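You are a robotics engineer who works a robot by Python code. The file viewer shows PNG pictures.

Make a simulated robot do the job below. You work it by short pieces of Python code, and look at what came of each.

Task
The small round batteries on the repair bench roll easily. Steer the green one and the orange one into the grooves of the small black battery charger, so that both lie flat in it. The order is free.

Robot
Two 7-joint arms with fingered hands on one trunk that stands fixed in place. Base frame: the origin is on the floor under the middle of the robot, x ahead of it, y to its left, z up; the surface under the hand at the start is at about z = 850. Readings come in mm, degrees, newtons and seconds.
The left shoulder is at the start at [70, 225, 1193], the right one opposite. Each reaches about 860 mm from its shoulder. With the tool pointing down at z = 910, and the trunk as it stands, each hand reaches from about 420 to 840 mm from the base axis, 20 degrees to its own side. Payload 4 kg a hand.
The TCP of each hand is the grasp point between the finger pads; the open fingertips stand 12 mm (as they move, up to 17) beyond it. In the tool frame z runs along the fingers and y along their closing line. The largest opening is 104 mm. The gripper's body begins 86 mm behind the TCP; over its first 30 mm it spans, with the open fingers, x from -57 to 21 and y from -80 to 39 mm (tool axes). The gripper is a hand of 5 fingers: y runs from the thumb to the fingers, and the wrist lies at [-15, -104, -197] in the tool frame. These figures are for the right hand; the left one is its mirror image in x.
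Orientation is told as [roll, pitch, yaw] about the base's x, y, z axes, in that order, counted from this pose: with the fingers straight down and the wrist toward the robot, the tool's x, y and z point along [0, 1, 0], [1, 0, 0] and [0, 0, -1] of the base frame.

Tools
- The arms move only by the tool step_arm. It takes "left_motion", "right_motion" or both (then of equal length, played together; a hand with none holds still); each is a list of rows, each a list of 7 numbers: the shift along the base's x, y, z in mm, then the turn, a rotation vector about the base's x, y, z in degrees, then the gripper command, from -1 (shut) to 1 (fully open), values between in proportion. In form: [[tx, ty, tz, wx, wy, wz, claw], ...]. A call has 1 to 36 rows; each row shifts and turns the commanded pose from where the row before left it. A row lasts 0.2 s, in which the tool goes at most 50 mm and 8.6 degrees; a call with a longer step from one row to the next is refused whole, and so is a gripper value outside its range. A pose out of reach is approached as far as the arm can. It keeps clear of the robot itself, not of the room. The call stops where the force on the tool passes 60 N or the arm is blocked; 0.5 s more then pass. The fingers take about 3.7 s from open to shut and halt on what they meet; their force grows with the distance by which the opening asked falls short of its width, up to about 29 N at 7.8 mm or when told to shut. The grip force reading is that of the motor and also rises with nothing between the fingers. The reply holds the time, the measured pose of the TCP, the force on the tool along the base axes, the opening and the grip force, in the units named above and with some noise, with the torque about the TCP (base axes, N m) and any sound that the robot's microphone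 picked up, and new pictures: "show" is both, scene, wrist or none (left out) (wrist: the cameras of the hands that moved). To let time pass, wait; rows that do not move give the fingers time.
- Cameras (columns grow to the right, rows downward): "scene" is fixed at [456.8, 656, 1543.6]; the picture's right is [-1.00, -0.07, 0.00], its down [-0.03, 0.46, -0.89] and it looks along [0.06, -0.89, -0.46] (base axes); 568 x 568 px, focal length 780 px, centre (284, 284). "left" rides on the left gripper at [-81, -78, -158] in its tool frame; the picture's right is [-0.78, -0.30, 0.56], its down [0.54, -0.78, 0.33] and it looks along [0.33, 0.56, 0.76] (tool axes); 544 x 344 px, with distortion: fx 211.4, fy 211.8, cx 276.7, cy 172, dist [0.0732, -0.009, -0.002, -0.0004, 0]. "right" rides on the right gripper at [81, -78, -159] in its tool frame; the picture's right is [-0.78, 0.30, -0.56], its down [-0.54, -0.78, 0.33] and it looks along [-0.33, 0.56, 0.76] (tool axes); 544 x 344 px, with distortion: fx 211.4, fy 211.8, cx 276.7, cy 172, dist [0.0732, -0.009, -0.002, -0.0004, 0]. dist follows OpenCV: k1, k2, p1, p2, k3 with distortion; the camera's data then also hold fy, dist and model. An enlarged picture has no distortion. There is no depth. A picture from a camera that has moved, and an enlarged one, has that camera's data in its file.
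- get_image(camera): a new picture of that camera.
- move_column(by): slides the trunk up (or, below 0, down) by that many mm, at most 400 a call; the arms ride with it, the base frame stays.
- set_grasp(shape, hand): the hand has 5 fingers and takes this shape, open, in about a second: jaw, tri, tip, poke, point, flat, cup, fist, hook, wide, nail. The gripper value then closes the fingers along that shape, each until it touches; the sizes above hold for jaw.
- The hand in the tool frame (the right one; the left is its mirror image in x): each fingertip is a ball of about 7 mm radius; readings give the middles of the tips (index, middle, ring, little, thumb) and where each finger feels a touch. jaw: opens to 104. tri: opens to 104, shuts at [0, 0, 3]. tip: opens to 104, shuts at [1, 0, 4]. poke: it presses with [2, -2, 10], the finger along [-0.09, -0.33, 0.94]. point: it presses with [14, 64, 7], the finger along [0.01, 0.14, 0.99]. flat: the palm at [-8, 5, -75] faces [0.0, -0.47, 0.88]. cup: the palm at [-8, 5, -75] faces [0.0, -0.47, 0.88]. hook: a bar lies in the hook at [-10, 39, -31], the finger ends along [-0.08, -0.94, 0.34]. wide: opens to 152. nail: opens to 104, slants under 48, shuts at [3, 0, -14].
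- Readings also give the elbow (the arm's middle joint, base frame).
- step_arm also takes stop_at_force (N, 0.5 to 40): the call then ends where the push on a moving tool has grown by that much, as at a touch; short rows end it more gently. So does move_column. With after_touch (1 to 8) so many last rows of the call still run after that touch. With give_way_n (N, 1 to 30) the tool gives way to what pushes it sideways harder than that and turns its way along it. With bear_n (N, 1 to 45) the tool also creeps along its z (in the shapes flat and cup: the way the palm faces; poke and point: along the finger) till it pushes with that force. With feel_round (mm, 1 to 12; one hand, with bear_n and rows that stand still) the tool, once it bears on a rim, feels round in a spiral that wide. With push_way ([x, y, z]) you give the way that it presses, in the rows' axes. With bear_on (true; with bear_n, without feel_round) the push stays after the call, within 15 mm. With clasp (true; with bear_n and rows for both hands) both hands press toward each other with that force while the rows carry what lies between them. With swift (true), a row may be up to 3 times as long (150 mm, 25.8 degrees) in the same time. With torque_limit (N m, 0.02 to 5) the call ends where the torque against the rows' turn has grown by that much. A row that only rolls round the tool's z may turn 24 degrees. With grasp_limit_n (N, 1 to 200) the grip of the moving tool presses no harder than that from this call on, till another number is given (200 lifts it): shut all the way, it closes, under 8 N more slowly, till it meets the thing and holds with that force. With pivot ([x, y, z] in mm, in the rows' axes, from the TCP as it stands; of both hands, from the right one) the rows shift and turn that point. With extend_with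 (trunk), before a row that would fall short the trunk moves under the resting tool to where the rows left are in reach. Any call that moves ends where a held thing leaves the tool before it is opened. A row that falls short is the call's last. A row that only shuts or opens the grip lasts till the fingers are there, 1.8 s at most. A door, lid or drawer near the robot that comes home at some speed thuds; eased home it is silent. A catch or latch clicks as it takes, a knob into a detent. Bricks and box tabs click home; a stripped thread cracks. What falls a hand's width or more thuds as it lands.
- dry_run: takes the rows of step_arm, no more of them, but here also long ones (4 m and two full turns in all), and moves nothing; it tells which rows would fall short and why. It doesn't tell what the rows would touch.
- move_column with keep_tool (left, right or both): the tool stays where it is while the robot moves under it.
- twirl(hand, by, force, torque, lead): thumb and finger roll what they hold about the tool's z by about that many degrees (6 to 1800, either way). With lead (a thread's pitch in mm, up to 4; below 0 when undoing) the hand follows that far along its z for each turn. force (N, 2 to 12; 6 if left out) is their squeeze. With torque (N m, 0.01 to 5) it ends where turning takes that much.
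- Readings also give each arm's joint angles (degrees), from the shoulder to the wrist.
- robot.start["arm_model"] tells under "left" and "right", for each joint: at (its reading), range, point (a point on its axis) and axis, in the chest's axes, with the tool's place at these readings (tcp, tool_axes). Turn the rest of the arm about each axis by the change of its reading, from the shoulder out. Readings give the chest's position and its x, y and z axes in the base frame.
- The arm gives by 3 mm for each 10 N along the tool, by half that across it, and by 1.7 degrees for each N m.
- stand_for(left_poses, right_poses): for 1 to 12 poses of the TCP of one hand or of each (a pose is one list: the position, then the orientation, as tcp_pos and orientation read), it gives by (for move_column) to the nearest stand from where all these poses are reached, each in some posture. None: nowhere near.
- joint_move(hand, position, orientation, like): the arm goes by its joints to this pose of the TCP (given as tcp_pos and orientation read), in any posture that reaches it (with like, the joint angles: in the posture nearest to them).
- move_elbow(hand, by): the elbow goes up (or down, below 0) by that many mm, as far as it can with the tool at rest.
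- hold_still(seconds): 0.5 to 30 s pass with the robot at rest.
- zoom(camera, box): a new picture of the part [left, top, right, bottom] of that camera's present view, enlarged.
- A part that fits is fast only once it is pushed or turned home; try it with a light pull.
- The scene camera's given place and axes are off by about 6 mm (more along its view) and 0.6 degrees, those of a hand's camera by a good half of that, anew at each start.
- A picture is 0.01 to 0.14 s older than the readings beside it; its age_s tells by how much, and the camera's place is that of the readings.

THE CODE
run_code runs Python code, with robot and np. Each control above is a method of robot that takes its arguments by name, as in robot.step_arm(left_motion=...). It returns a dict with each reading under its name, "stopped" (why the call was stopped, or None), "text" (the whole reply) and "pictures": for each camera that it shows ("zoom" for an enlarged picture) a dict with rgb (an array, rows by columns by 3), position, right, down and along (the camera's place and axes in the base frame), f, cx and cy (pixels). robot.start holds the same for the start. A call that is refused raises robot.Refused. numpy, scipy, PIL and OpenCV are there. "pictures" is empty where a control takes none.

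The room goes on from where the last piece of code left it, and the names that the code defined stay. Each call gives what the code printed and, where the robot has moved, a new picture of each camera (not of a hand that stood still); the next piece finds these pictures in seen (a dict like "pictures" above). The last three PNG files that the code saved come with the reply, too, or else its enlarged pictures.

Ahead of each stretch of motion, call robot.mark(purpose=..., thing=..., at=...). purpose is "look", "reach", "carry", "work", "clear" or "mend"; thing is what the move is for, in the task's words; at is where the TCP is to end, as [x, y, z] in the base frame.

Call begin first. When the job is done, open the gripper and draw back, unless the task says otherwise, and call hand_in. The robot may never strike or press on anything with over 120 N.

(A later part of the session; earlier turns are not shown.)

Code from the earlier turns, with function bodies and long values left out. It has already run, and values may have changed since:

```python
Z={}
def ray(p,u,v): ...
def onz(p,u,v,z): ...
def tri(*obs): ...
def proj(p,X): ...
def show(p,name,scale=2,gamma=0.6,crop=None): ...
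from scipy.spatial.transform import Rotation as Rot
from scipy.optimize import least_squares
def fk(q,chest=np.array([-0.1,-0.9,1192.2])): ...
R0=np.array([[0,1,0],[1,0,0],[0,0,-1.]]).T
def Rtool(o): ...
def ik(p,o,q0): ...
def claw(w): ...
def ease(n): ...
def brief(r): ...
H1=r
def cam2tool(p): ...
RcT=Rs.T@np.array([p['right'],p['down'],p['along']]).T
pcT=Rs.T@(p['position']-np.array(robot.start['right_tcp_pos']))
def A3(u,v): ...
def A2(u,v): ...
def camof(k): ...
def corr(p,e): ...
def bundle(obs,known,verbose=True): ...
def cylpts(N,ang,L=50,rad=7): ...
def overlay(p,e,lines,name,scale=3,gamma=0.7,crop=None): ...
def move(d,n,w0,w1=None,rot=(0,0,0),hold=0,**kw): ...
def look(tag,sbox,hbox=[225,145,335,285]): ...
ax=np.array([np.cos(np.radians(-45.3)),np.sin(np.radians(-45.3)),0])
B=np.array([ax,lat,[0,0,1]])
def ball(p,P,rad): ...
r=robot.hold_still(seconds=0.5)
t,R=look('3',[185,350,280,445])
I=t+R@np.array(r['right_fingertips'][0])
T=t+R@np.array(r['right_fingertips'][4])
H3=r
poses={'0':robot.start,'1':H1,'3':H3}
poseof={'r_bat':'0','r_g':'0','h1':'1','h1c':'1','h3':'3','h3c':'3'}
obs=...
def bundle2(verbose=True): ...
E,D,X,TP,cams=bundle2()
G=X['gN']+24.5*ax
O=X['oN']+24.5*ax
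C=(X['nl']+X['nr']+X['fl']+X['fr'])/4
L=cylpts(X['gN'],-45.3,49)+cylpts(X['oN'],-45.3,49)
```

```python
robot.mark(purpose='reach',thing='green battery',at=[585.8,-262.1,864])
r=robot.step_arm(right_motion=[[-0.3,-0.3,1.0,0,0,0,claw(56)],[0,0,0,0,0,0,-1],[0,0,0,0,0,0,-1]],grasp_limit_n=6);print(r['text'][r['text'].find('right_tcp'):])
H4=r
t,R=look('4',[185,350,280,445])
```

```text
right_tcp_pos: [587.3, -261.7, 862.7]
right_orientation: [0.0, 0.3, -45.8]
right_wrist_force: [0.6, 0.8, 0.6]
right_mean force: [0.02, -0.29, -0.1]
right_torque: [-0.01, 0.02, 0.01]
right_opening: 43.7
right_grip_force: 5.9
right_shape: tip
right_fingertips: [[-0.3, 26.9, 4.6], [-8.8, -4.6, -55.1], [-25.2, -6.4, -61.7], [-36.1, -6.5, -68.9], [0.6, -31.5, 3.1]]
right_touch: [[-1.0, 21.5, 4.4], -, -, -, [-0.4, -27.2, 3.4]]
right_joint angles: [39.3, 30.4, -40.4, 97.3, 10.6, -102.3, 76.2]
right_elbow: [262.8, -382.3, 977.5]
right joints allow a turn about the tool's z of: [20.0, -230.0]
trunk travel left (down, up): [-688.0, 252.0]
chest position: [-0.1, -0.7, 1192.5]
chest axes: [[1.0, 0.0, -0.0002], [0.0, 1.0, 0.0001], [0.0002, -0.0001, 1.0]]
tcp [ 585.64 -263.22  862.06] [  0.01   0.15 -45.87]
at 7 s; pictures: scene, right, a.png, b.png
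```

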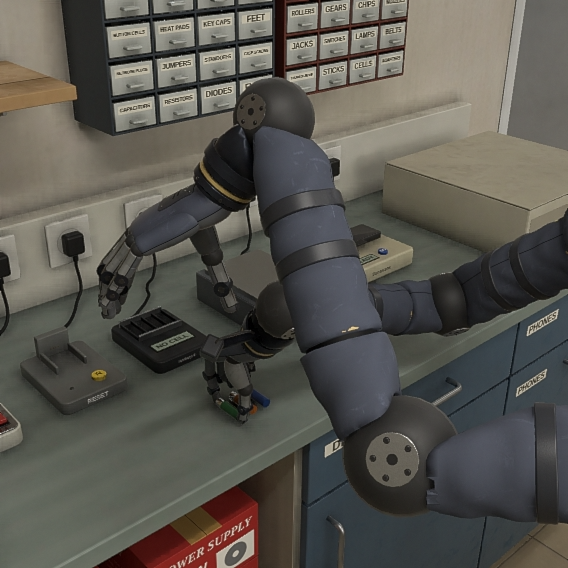

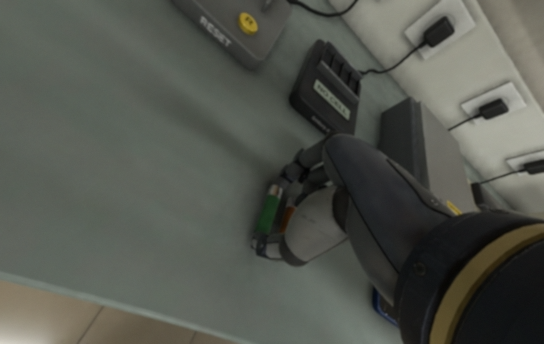

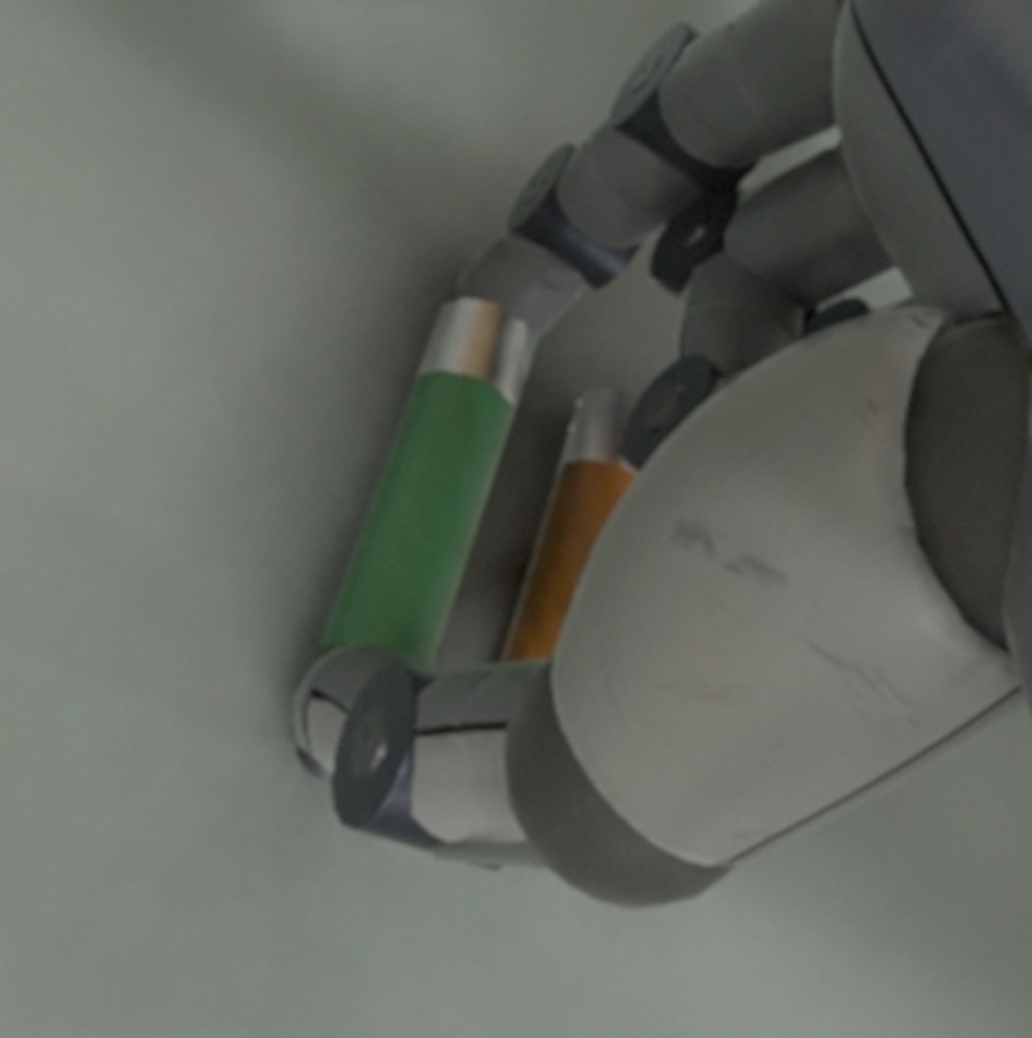

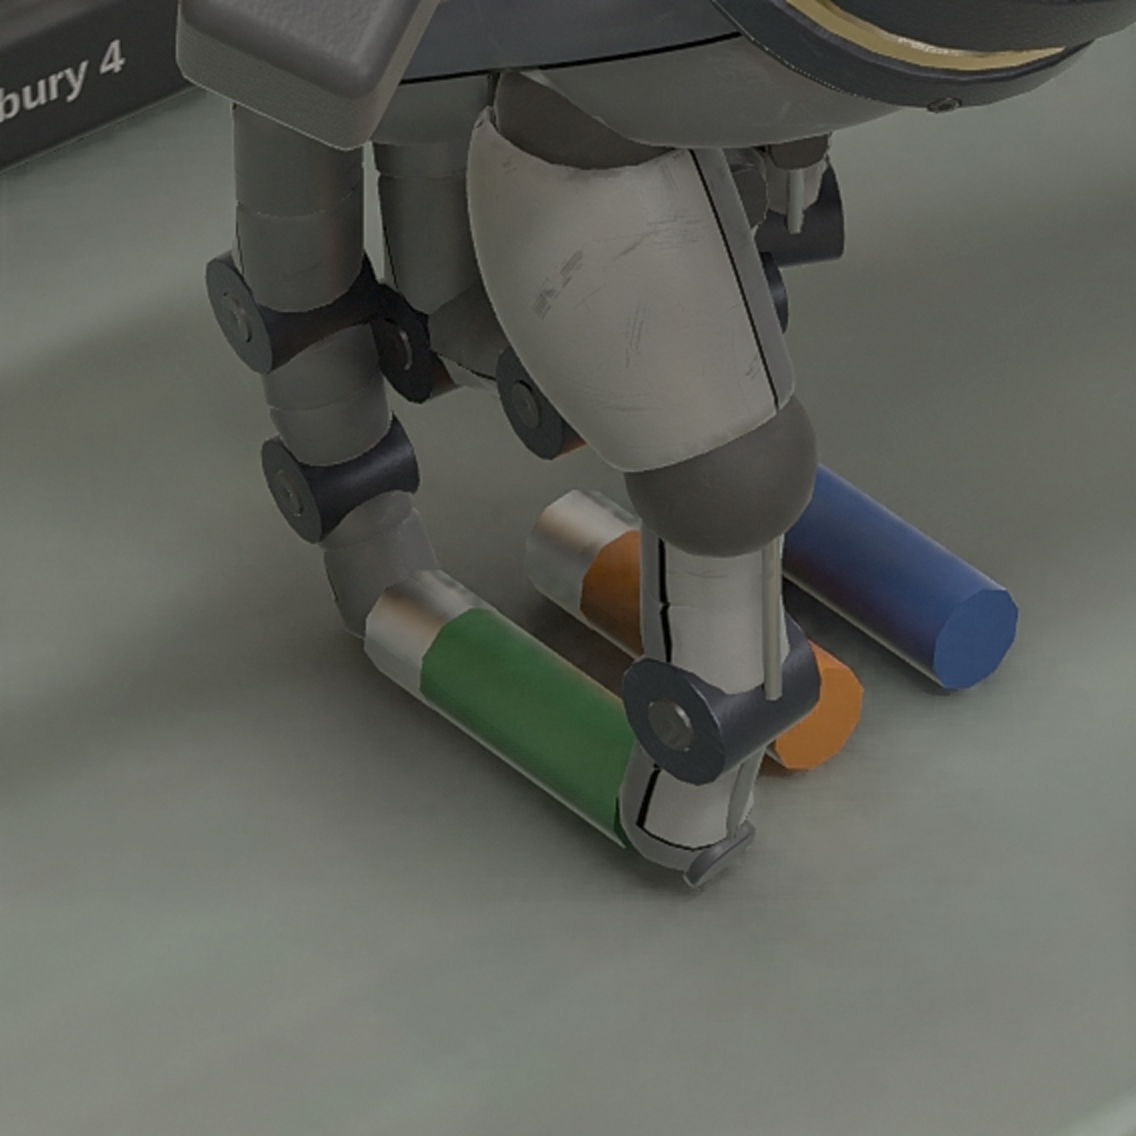

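```python
def bez(P,n):
    from math import comb
    P=np.array(P,float);k=len(P)-1;u=np.linspace(0,1,400)
    c=sum(comb(k,i)*np.outer(u**i*(1-u)**(k-i),P[i]) for i in range(k+1))
    l=np.r_[0,np.cumsum(np.linalg.norm(np.diff(c,axis=0),axis=1))]
    s=ease(n)*l[-1];return np.array([np.interp(s,l,c[:,j]) for j in range(3)]).T
ax=np.array([np.cos(np.radians(-44.6)),np.sin(np.radians(-44.6)),0]);lat=np.array([-ax[1],ax[0],0]);B=np.array([ax,lat,[0,0,1]])
G=X['gN']+24.5*ax;O=X['oN']+24.5*ax
print('ribs',[B@(onz(cams['s_g'],*A2(*q),880)-C) for q in [(125,565),(272,508),(417,455),(560,400),(700,346)]])
g4=C-30*lat;d=g4-G;d[2]=45;print(d)
path=bez([[0,0,0],[0,0,85],[d[0]*.8,d[1]*.8,80],d],16);print(path)
robot.mark(purpose='carry',thing='green battery',at=[float(g4[0]+1),float(g4[1]-1),897])
r=robot.step_arm(right_motion=[[*x,0,0,0,-1] for x in np.diff(path,axis=0)]);brief(r)
dcarry=d.copy();H5=r
t,R=look('5',[110,265,205,360],[205,130,335,280])
```

```text
ribs [array([28.21, 40.06, -4.91]), array([28.3 , 20.01, -4.91]), array([27.75,  0.28, -4.91]), array([ 27.75, -19.88,  -4.91]), array([ 27.78, -40.  ,  -4.91])]
[ 134.92 -216.64   45.  ]
[[   0.      0.      0.  ]
 [   0.04   -0.06    2.79]
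 [   0.64   -1.03   10.96]
 [   3.21   -5.16   23.41]
 [   9.26  -14.87   37.28]
 [  18.92  -30.37   49.44]
 [  31.26  -50.19   58.57]
 [  45.29  -72.72   64.64]
 [  60.15  -96.59   67.92]
 [  75.12 -120.62   68.77]
 [  89.5  -143.71   67.55]
 [ 102.67 -164.87   64.62]
 [ 114.09 -183.19   60.41]
 [ 123.26 -197.92   55.43]
 [ 129.84 -208.48   50.43]
 [ 133.68 -214.66   46.52]
 [ 134.92 -216.64   45.  ]]
stopped stopped in row 9 (right hand): the held thing left the tool; the commanded pose is now the measured one
time_s 9.6
right_tcp_pos [655.1, -371.8, 931.5]
right_orientation [-0.1, 0.5, -45.7]
right_wrist_force [0.2, 0.7, 0.7]
right_torque [-0.03, -0.03, -0.03]
right_opening 24.8
right_grip_force 0.1
right_shape tip
right_fingertips [[-0.3, 18.6, 3.6], [-8.8, -4.1, -48.5], [-24.8, -7.6, -55.7], [-36.3, -9.2, -62.0], [-0.1, -21.9, 3.1]]
right_joint angles [51.0, 35.4, -34.4, 80.8, 18.4, -94.4, 60.9]
right_elbow [296.6, -405.1, 1033.6]
chest position [0.2, -1.3, 1192.4]
tcp [ 656.72 -372.76  930.47] [  0.05   0.39 -45.83]
at 10 s; pictures: scene, right, a.png, b.png
```

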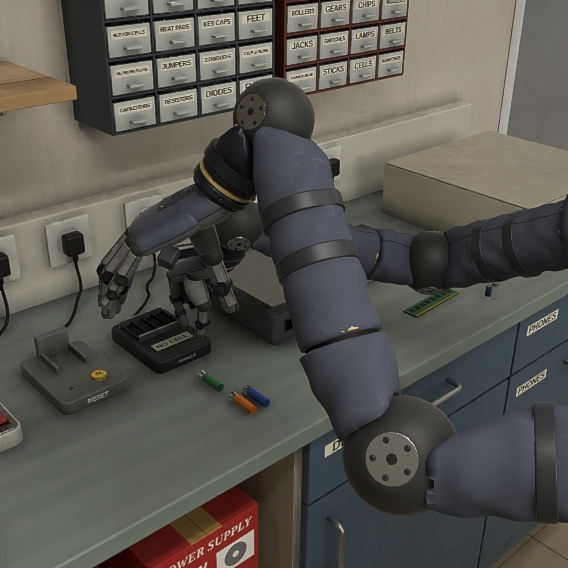

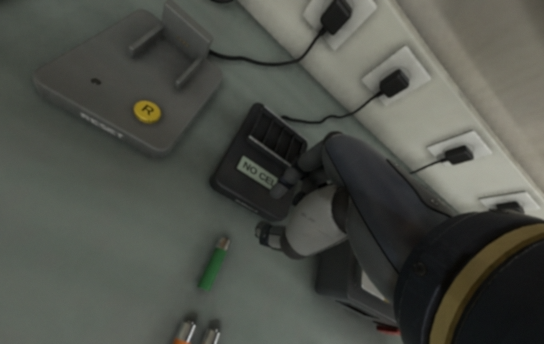

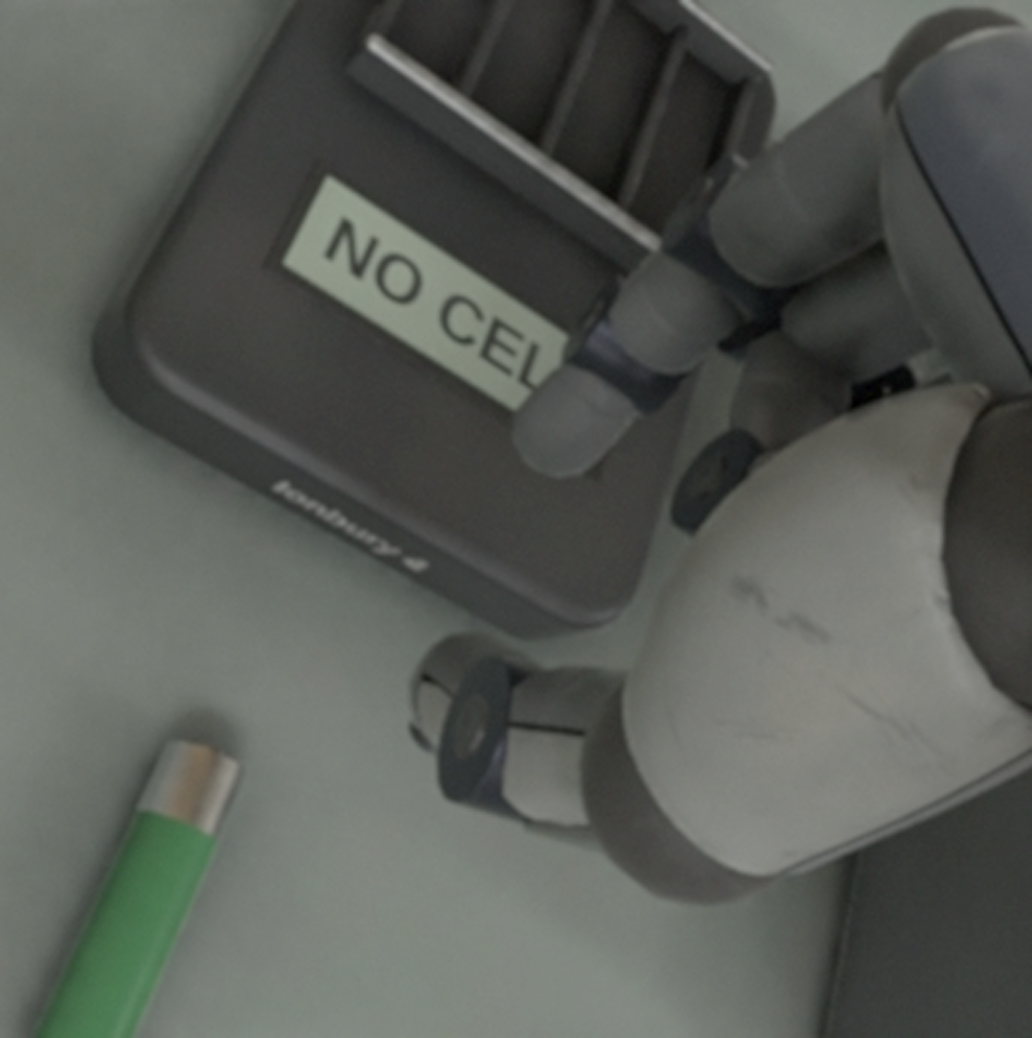

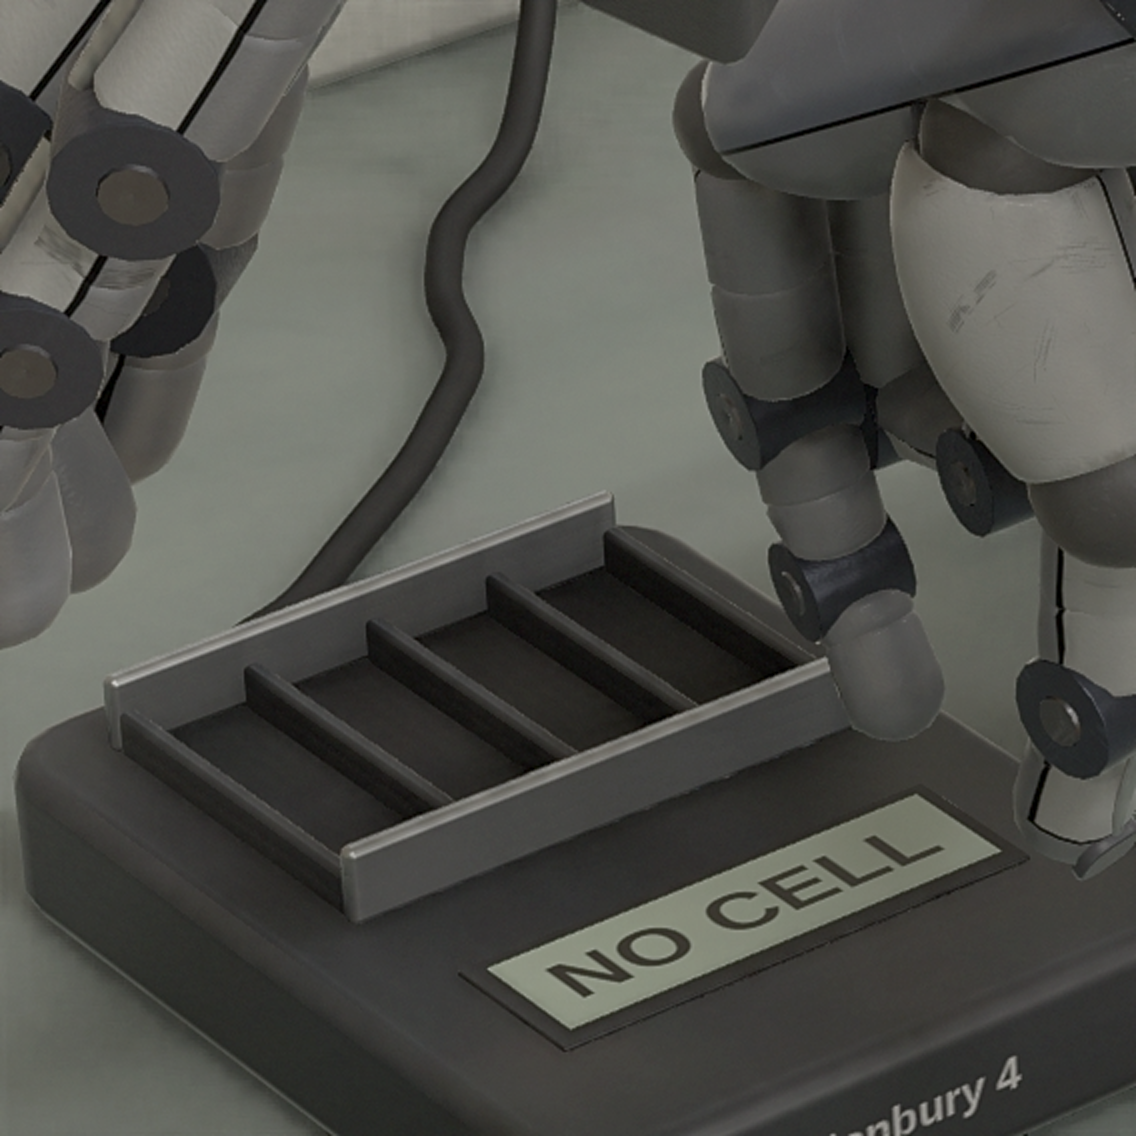

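```python
print(H5['text'][:200]); print([k for k in H5 if not k.startswith(('left','right'))])
def handcam(p,t,R):
    q=dict(p);q['position']=t+R@pcT;q['right'],q['down'],q['along']=(R@RcT).T;return corr(q,E[1])
t,R=TP['3'];hc=handcam(Z['h4'],t,R)
I=t+R@np.array(H4['right_fingertips'][0]);T=t+R@np.array(H4['right_fingertips'][4])
L=cylpts(X['gN'],-44.6,49)+cylpts(X['oN'],-44.6,49)
overlay(hc,np.zeros(6),L+[ball(hc,I,6.5),ball(hc,T,8)],'a.png',5,crop=[170,50,340,290])
sc=corr(Z['s4'],E[0])
overlay(sc,np.zeros(6),L+[ball(sc,I,6.5),ball(sc,T,8)],'b.png',4,crop=[120,190,440,460])
Z['s5b']=robot.zoom(camera='scene',box=[180,335,275,430])['pictures']['zoom'];show(Z['s5b'],'c.png',2,0.7)
Z['h5b']=robot.zoom(camera='right',box=[160,220,270,340])['pictures']['zoom']
```

```text
time_s: 9.6
left_tcp_pos: [609.2, -42.7, 1151.7]
left_orientation: [0.2, 0.0, 0.1]
left_wrist_force: [1.2, 0.7, 0.5]
left_torque: [0.03, -0.03, 0.0]
left_opening: 103.6
left_grip_force: 0.1
left_shape
['stopped', 'text', 'time_s', 'trunk travel left (down, up)', 'chest position', 'chest axes', 'stopped in row 9 (right hand)', 'pictures']
at 10 s; pictures: a.png, b.png, c.png
```

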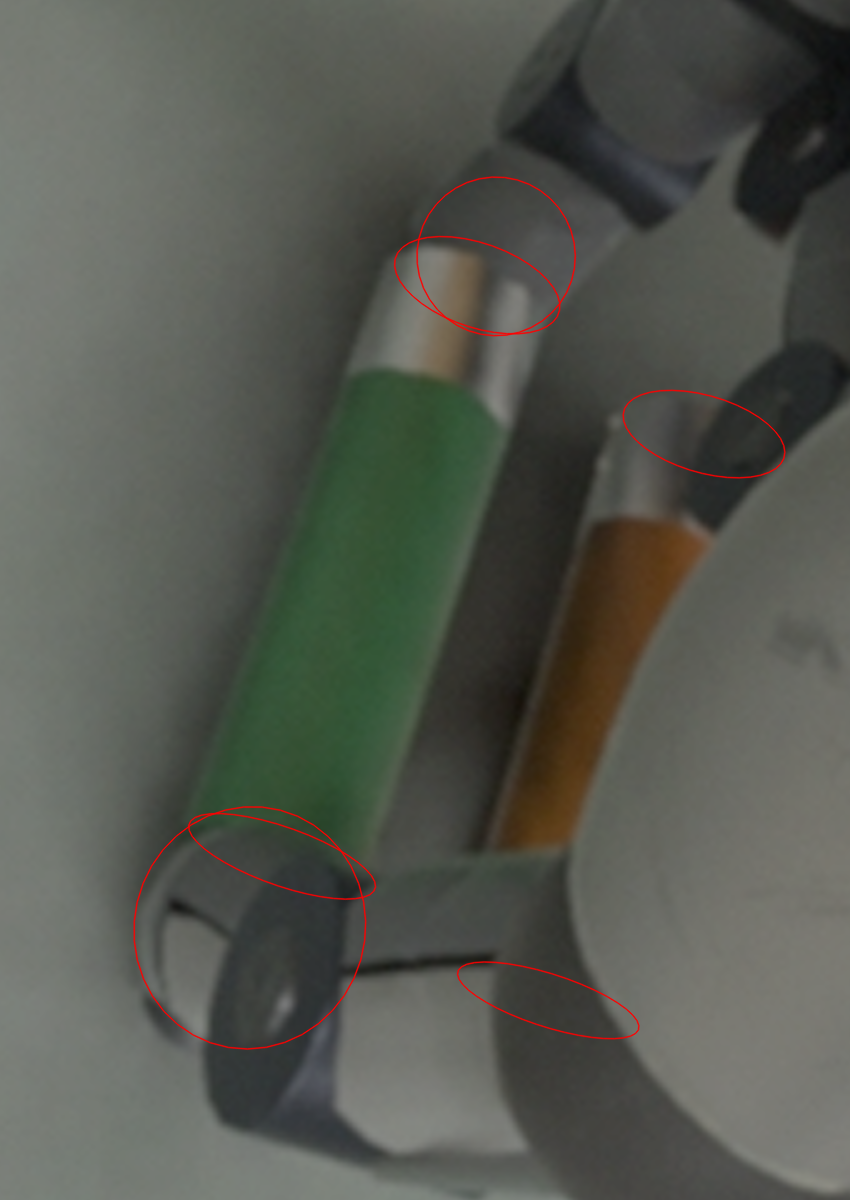

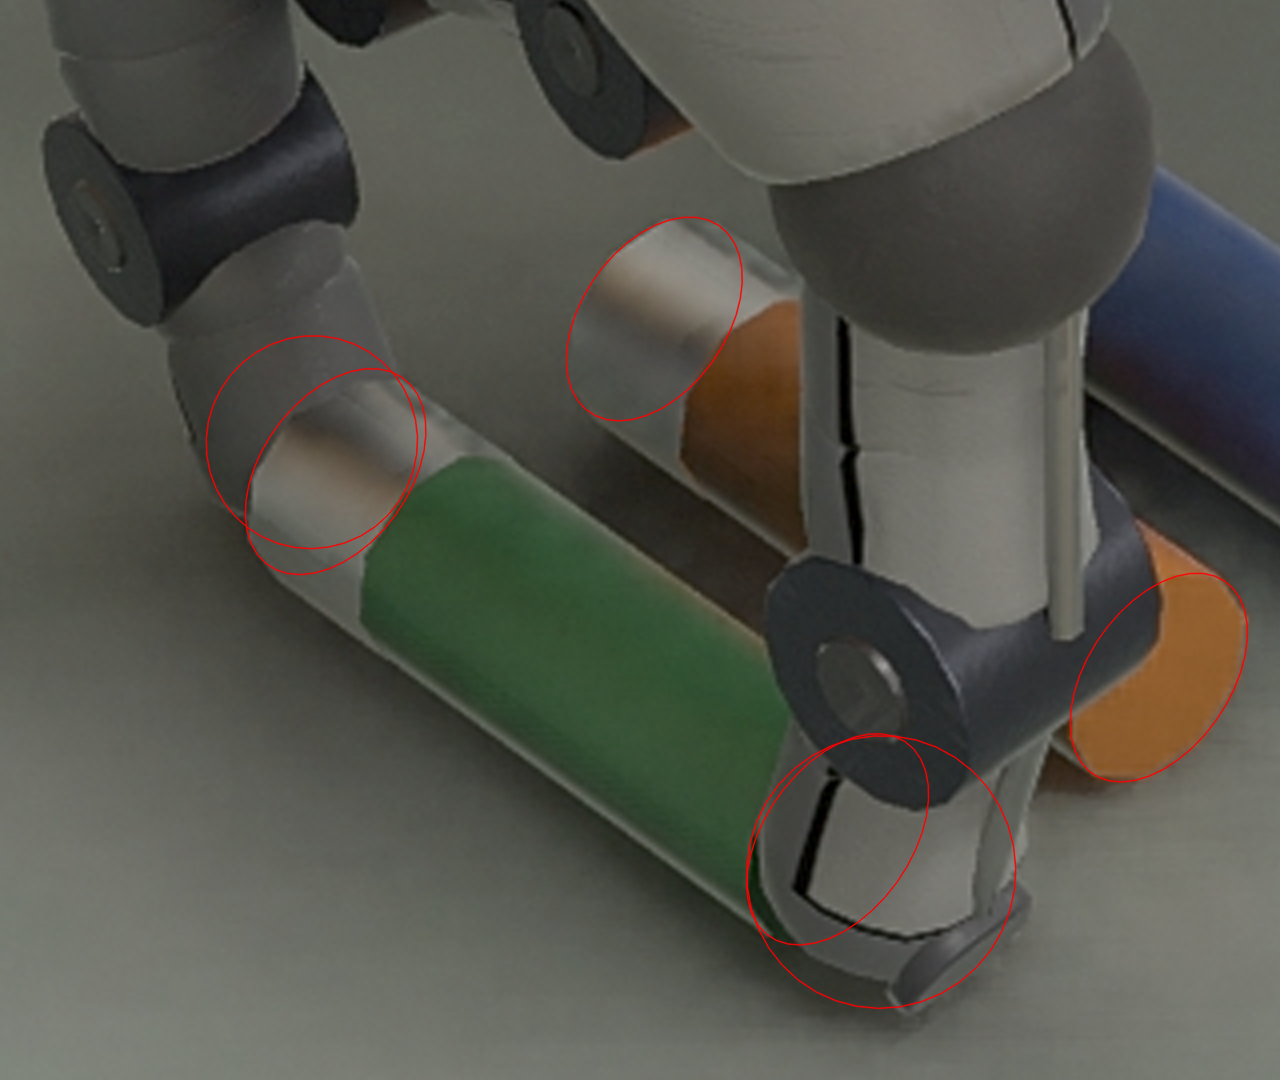

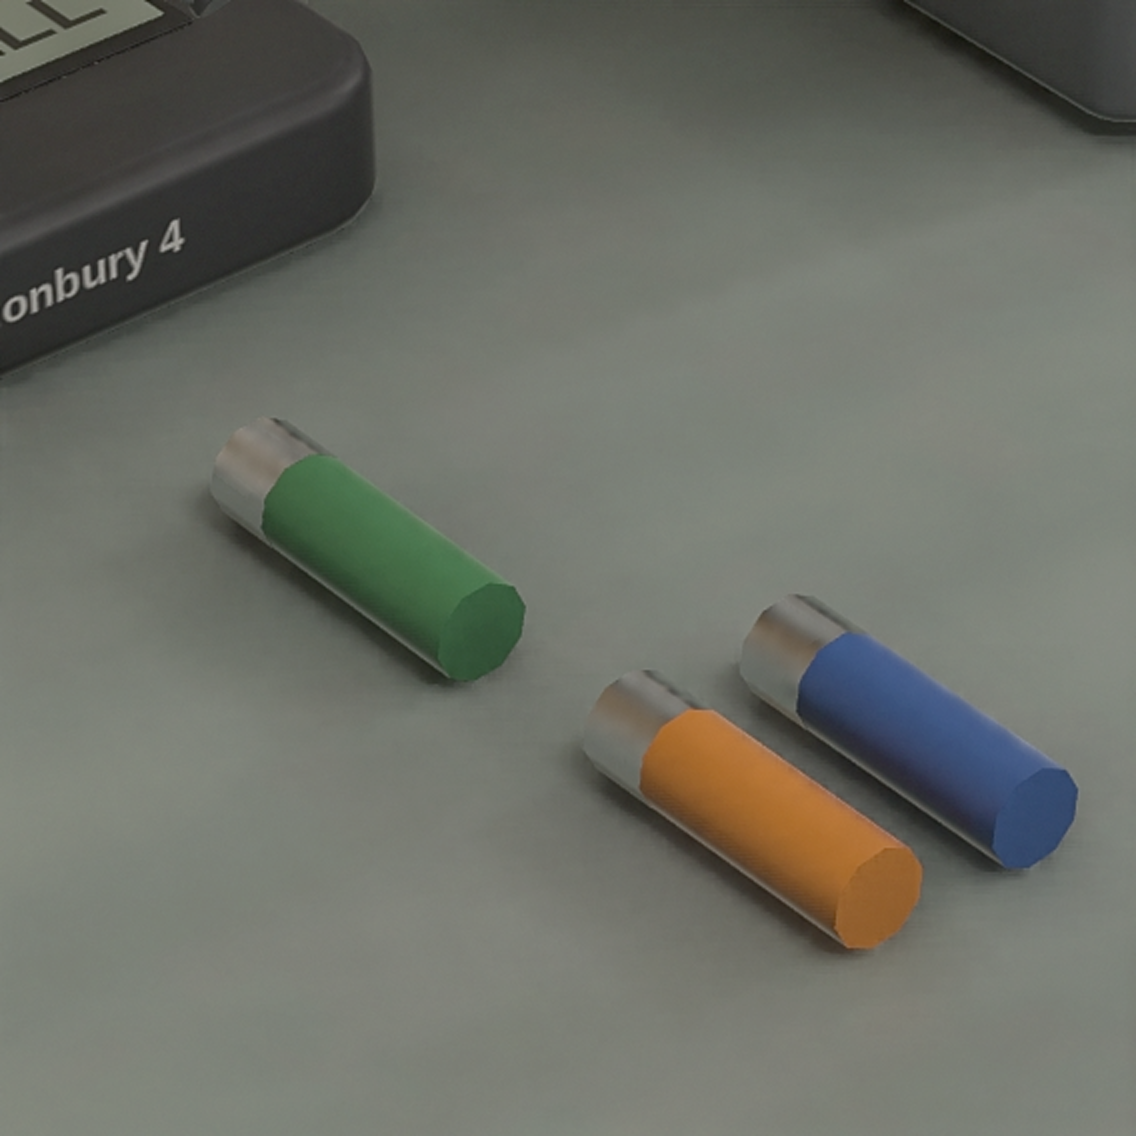

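```python
sc=corr(Z['s5b'],E[0])
for n,a,b in [('g',(481.5,632.5),(254,466)),('o',(877.5,897.5),(628,719.5)),('b',(1035,818),(784,643))]:
    N=onz(sc,*A2(*a),857.15);F=onz(sc,*A2(*b),857.15);print(n,N,F,(N+F)/2,np.linalg.norm(F-N),np.degrees(np.arctan2(*(F-N)[1::-1])))
gN2=onz(sc,*A2(481.5,632.5),857.15)
hc=handcam(Z['h5b'],np.array(H5['right_tcp_pos']),Rtool(H5['right_orientation']))
L=cylpts(gN2,-45.6,49)+cylpts(X['oN'],-44.6,49)+cylpts(X['bN'],-44.6,49)
overlay(hc,np.zeros(6),L,'a.png',3,crop=[100,0,444,346]);overlay(sc,np.zeros(6),L,'b.png',3,crop=[90,190,560,490])
```

```text
g [ 605.52 -312.19  857.15] [ 639.92 -346.95  857.15] [ 622.72 -329.57  857.15] 48.90120540502059 -45.3037990838076
o [ 550.33 -260.85  857.15] [ 584.84 -295.01  857.15] [ 567.59 -277.93  857.15] 48.559973331659585 -44.70492085927242
b [ 532.59 -278.31  857.15] [ 567.18 -312.76  857.15] [ 549.89 -295.54  857.15] 48.8142556316912 -44.88913864189929
at 10 s; pictures: a.png, b.png
```

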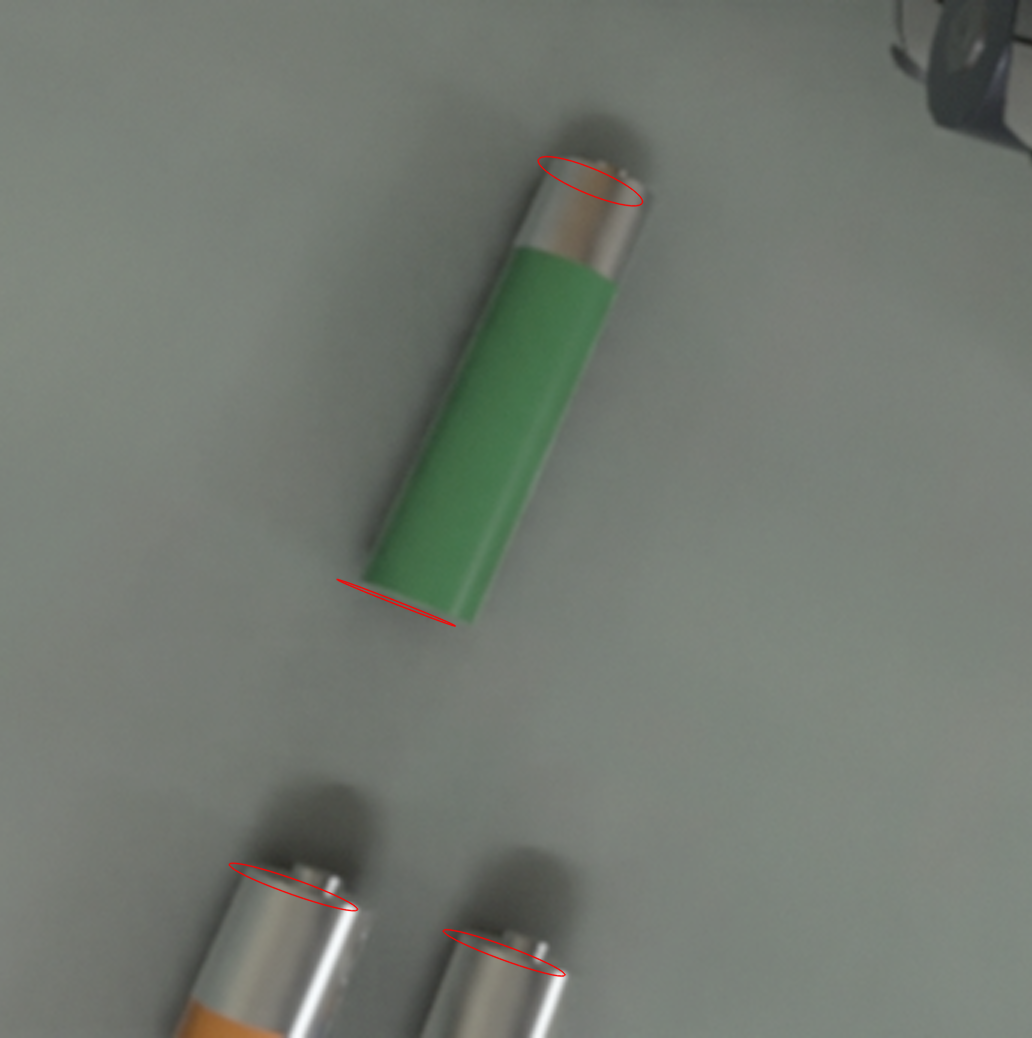

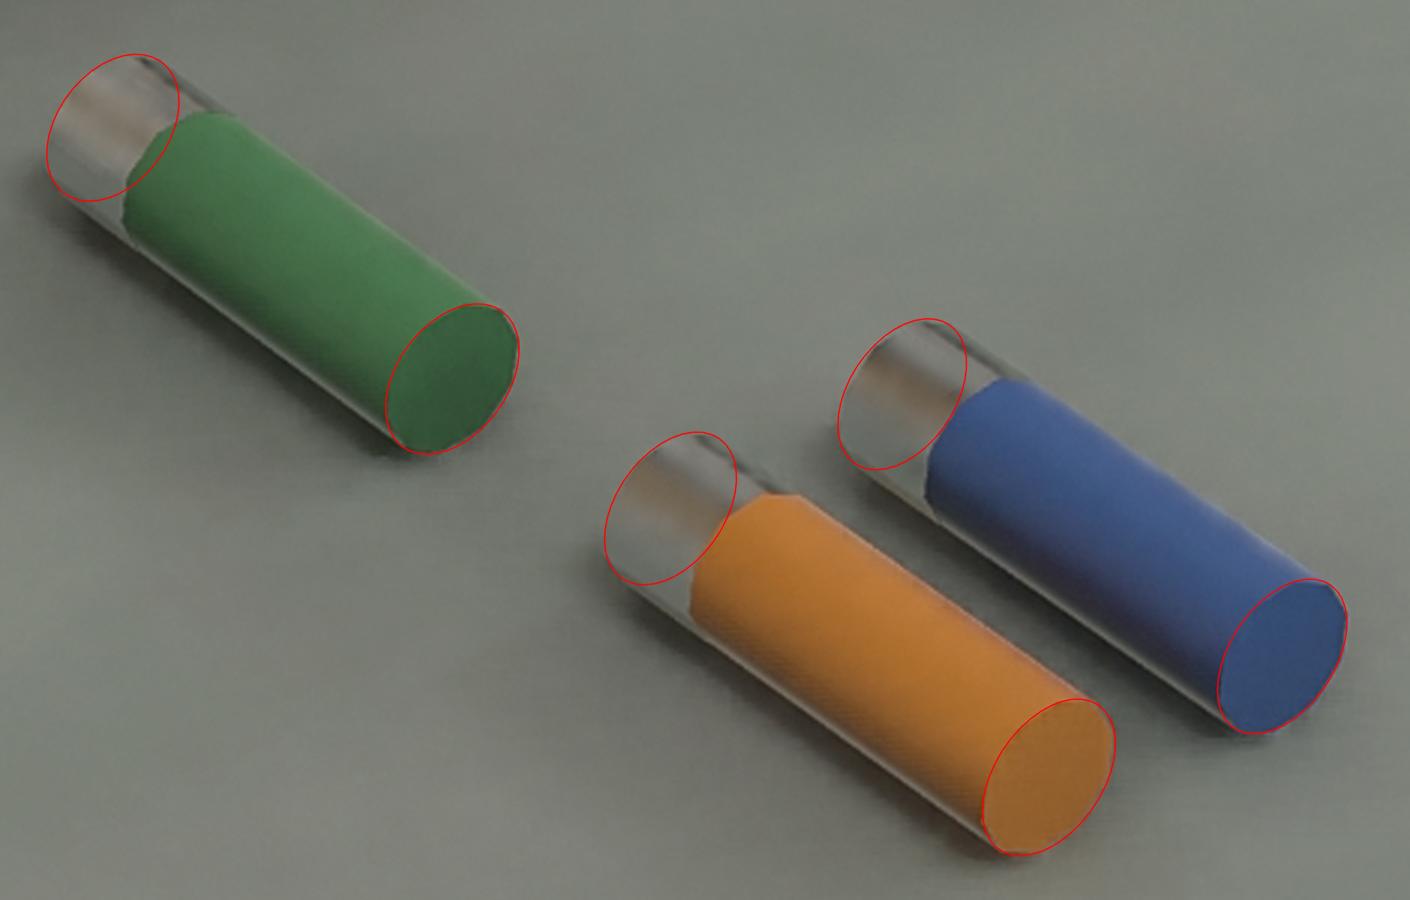

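```python
O=np.array([567.55,-278.0,857.15])
tgt=O+1.2*ax-0.8*lat;tgt[2]=882
cur=np.array(H5['right_tcp_pos']);d=tgt-cur
Rg=Rot.from_rotvec(np.radians(-1.2*lat)).as_matrix()@Rtool([0,0,-44.3])
rv=np.degrees(Rot.from_matrix(Rg@Rtool(H5['right_orientation']).T).as_rotvec());print(tgt,rv,Rot.from_matrix(Rg@R0.T).as_euler('xyz',degrees=True))
n=10;path=bez([[0,0,0],[d[0]*.5,d[1]*.5,-5],[d[0],d[1],d[2]+30],d],n);s=np.diff(ease(n))
robot.mark(purpose='reach',thing='orange battery',at=[float(tgt[0]),float(tgt[1]),861.5])
r=robot.step_arm(right_motion=[[*x,*(rv*s[i]),claw(min(60,25+5.5*(i+1)))] for i,x in enumerate(np.diff(path,axis=0))]);brief(r);H6=r
t,R=look('6',[190,335,285,430],[215,120,335,285])
Z['h6c']=robot.zoom(camera='right',box=[255,35,355,135])['pictures']['zoom'];show(Z['h6c'],'c.png',3,0.6,[100,0,444,346])
```

```text
[ 567.84 -279.41  882.  ] [-1.14 -1.27  1.4 ] [ -0.01  -1.2  -44.3 ]
stopped None
time_s 12.8
right_tcp_pos [567.7, -278.4, 881.8]
right_orientation [0.1, -1.2, -44.3]
right_wrist_force [-0.4, 0.9, -0.7]
right_torque [0.01, -0.01, 0.01]
right_opening 59.6
right_grip_force 0.1
right_shape tip
right_fingertips [[0.1, 35.7, 3.9], [-8.8, -2.9, -46.9], [-25.8, -7.3, -55.0], [-36.3, -9.2, -62.0], [-0.3, -36.8, 2.6]]
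right_joint angles [37.3, 34.6, -38.7, 104.0, 11.7, -103.9, 75.0]
right_elbow [250.2, -400.7, 983.3]
chest position [0.6, -0.1, 1193.7]
tcp [ 567.98 -278.96  880.43] [  0.09  -1.26 -44.35]
at 13 s; pictures: scene, right, a.png, b.png, c.png
```

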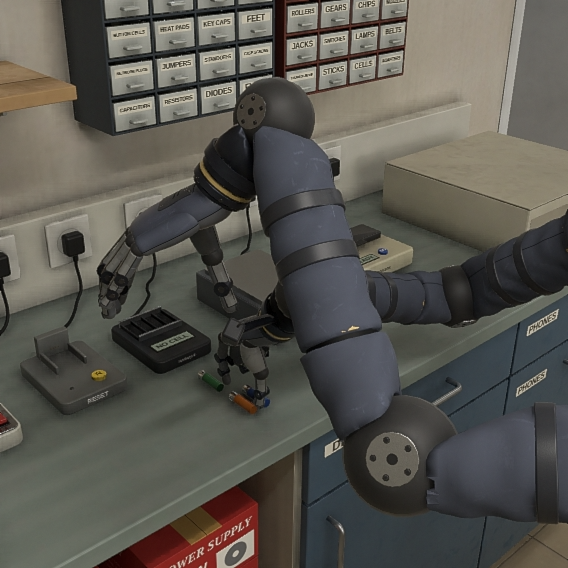

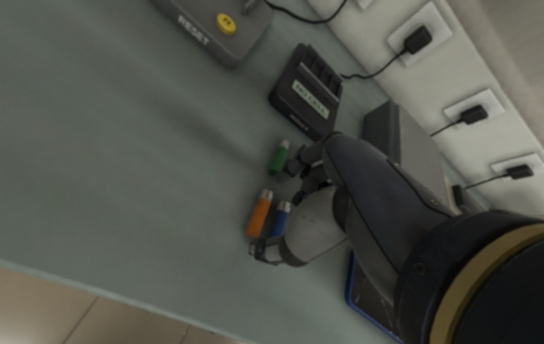

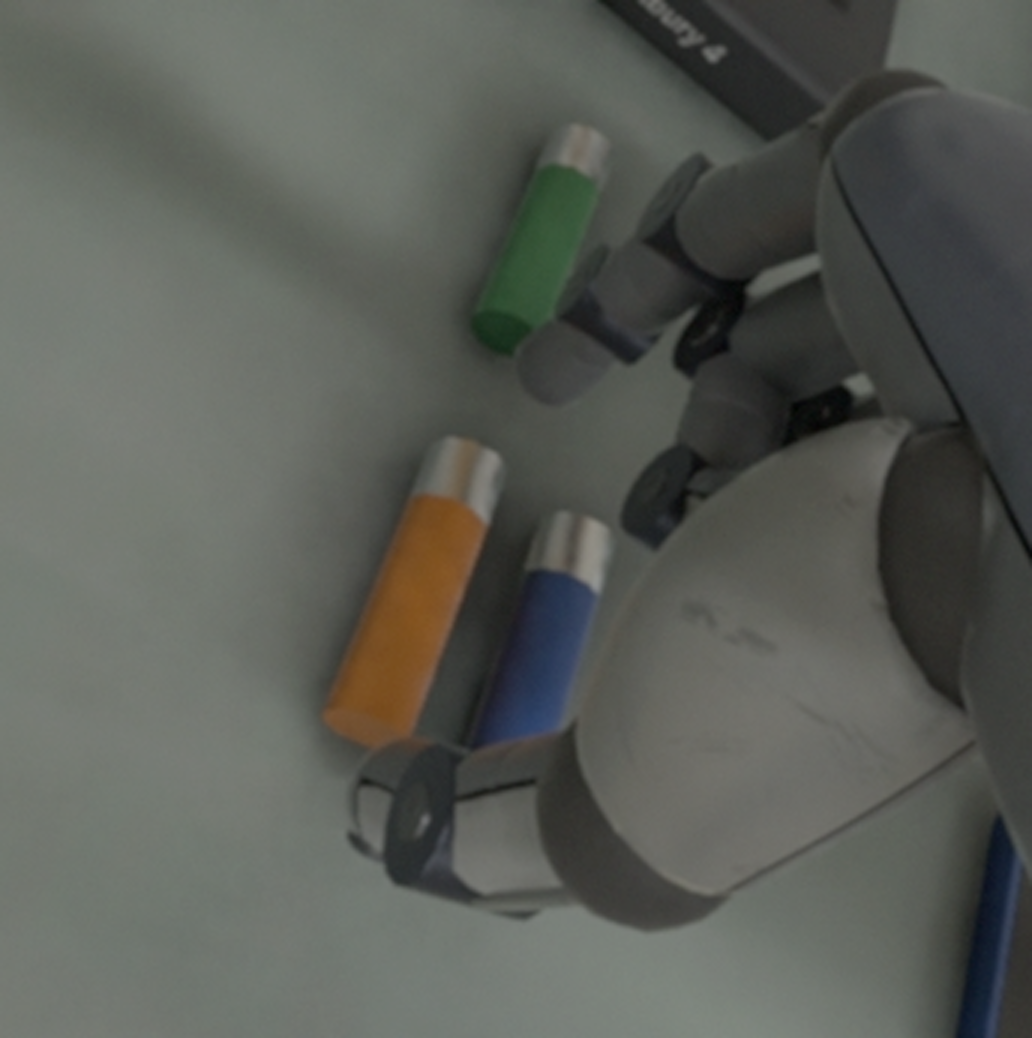

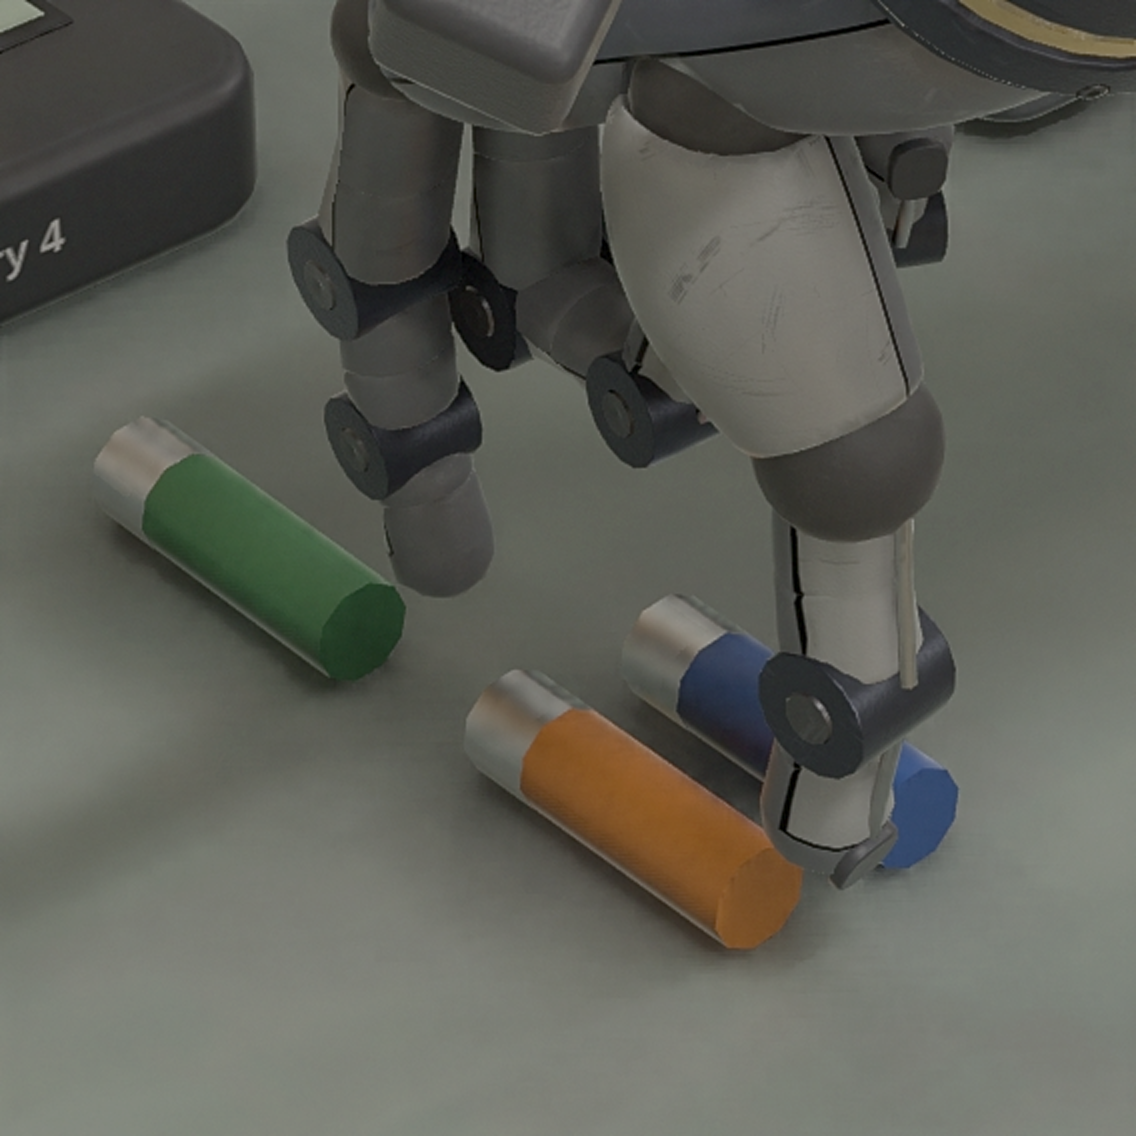

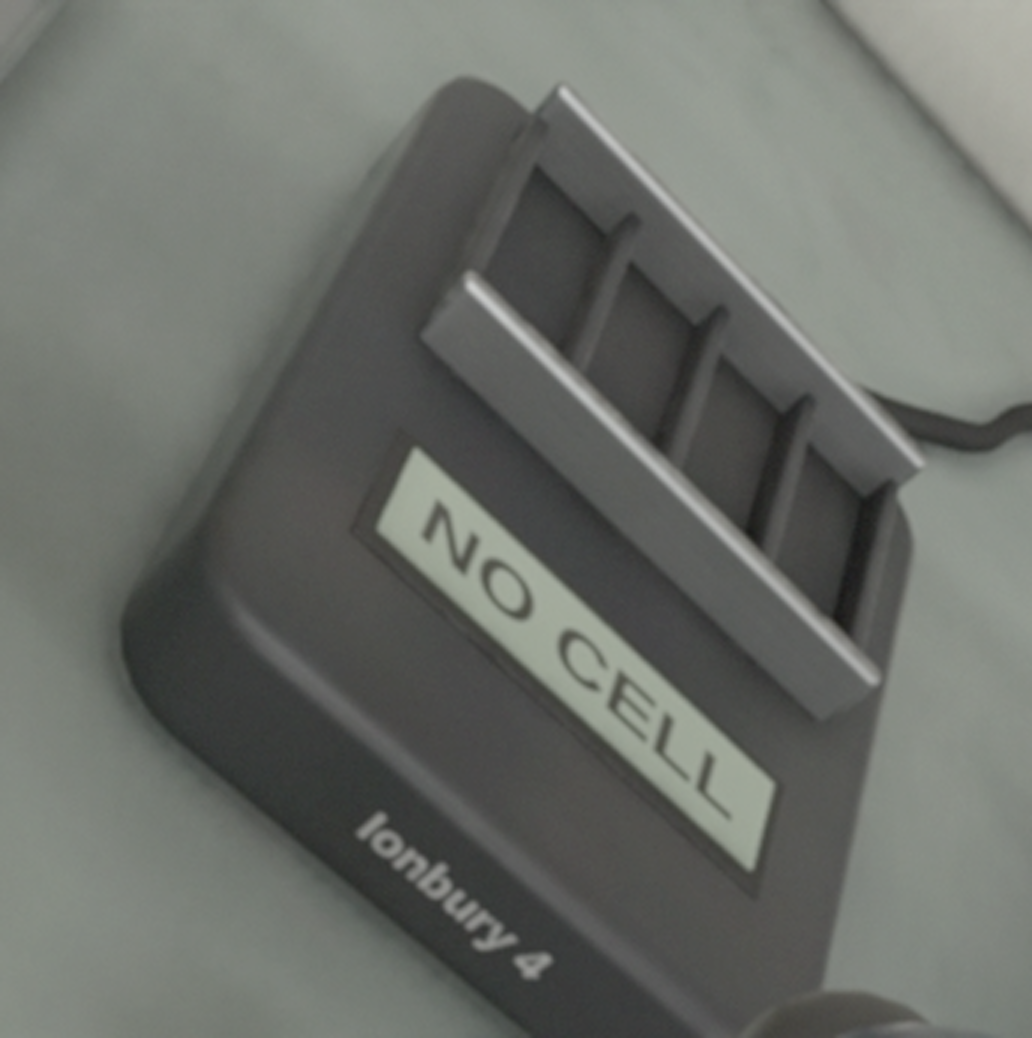

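```python
poses.update({'5':H5,'6':H6});poseof.update({'h5':'5','h5b':'5','h6':'6','h6c':'6'})
obs+=[('oN','h6',*A3(367,728)),('g2N','h6',*A3(502,333)),('g2N','s5b',*A2(481.5,632.5)),('g2N','h5b',*A3(416,601)),
('i6','h6',*A3(556,364)),('t6','h6',*A3(408,800)),('i6','s6',*A2(441,547)),('t6','s6',*A2(827,810)),
('nl','h6c',*A3(470,275)),('nr','h6c',*A3(876,682)),('fl','h6c',*A3(562,88)),('fr','h6c',*A3(923,463)),('l1','h6c',*A3(416,447)),('l2','h6c',*A3(375,525)),('l3','h6c',*A3(776,783)),
('nl','h5',*A3(371,39)),('l1','h5',*A3(328,175)),('l2','h5',*A3(282,263)),('i5','h5',*A3(560,430)),('i5','s5',*A2(892,690)),('t5','h5',*A3(470,695))]
E,D,X,TP,cams=bundle2()
for n in ['gN','g2N','oN','bN','nl','nr','fl','fr']: print(n,X[n])
G=X['gN']+24.5*ax;O=X['oN']+24.5*ax;print(G,O,B@(X['i3']-G),B@(X['t3']-G));print(B@(X['i6']-O),B@(X['t6']-O),B@(X['g2N']-O))
```

```text
rms 0.19610601001111064 []
[[ 0.44 -1.78  4.42 -0.14  0.51 -0.25]
 [ 0.42  2.6  -5.93  0.07  0.27 -0.22]
 [ 0.91  2.98 -1.66 -0.18  0.15  0.17]]
[[-0.04 -0.03 -0.05 -0.03 -0.    0.01]
 [ 0.12 -0.65  2.03  0.02 -0.06  0.17]
 [-0.05  0.24 -0.44 -0.07 -0.06 -0.05]
 [ 0.28  0.74 -0.75  0.02  0.03 -0.1 ]
 [-0.11 -0.26 -0.8  -0.03  0.03 -0.06]]
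gN [ 567.73 -244.04  857.72]
g2N [ 605.51 -313.37  857.  ]
oN [ 550.14 -261.59  857.56]
bN [ 532.68 -279.23  857.49]
nl [ 748.15 -405.69  886.12]
nr [ 690.14 -464.25  885.2 ]
fl [ 790.84 -448.41  885.85]
fr [ 733.19 -506.56  885.37]
[ 585.18 -261.24  857.72] [ 567.58 -278.79  857.56] [38.63 -0.04  0.69] [-38.55   1.54   3.28]
[35.68  0.35 20.3 ] [-36.83  -0.36  20.08] [51.29  2.01 -0.56]
at 13 s; pictures: none, as the robot has not moved
```

```python
dz=[3,5,5,3,1.5,1,1,1,1,1]
rows=[[*( (ax/3 if i<3 else 0*ax)+np.array([0,0,-z])),0,0,0,claw(60)] for i,z in enumerate(dz)]
r=robot.step_arm(right_motion=rows,stop_at_force=2);brief(r);H7=r
t,R=look('7',[190,345,285,440])
```

```text
stopped stopped in row 10 (right hand): the force on the tool changed by as much as was asked; the commanded pose now lies on the row's line, as far along as the tool got
time_s 15.2
right_tcp_pos [567.4, -279.2, 863.0]
right_orientation [0.0, -1.1, -44.4]
right_wrist_force [-0.1, 0.2, 0.0]
right_torque [0.01, -0.01, -0.01]
right_opening 61.5
right_grip_force 0.0
right_shape tip
right_fingertips [[0.1, 35.7, 3.9], [-8.8, -2.9, -46.9], [-25.8, -7.3, -55.0], [-36.3, -9.2, -62.0], [-0.1, -38.3, 2.8]]
right_touch [None, None, None, None, [4.0, -43.4, 12.3]]
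right_joint angles [35.8, 34.4, -39.1, 102.4, 10.6, -101.4, 75.6]
right_elbow [248.1, -400.2, 974.7]
chest position [0.5, -0.1, 1193.6]
tcp [ 568.47 -280.54  861.25] [  0.    -1.26 -44.43]
at 15 s; pictures: scene, right, a.png, b.png
```

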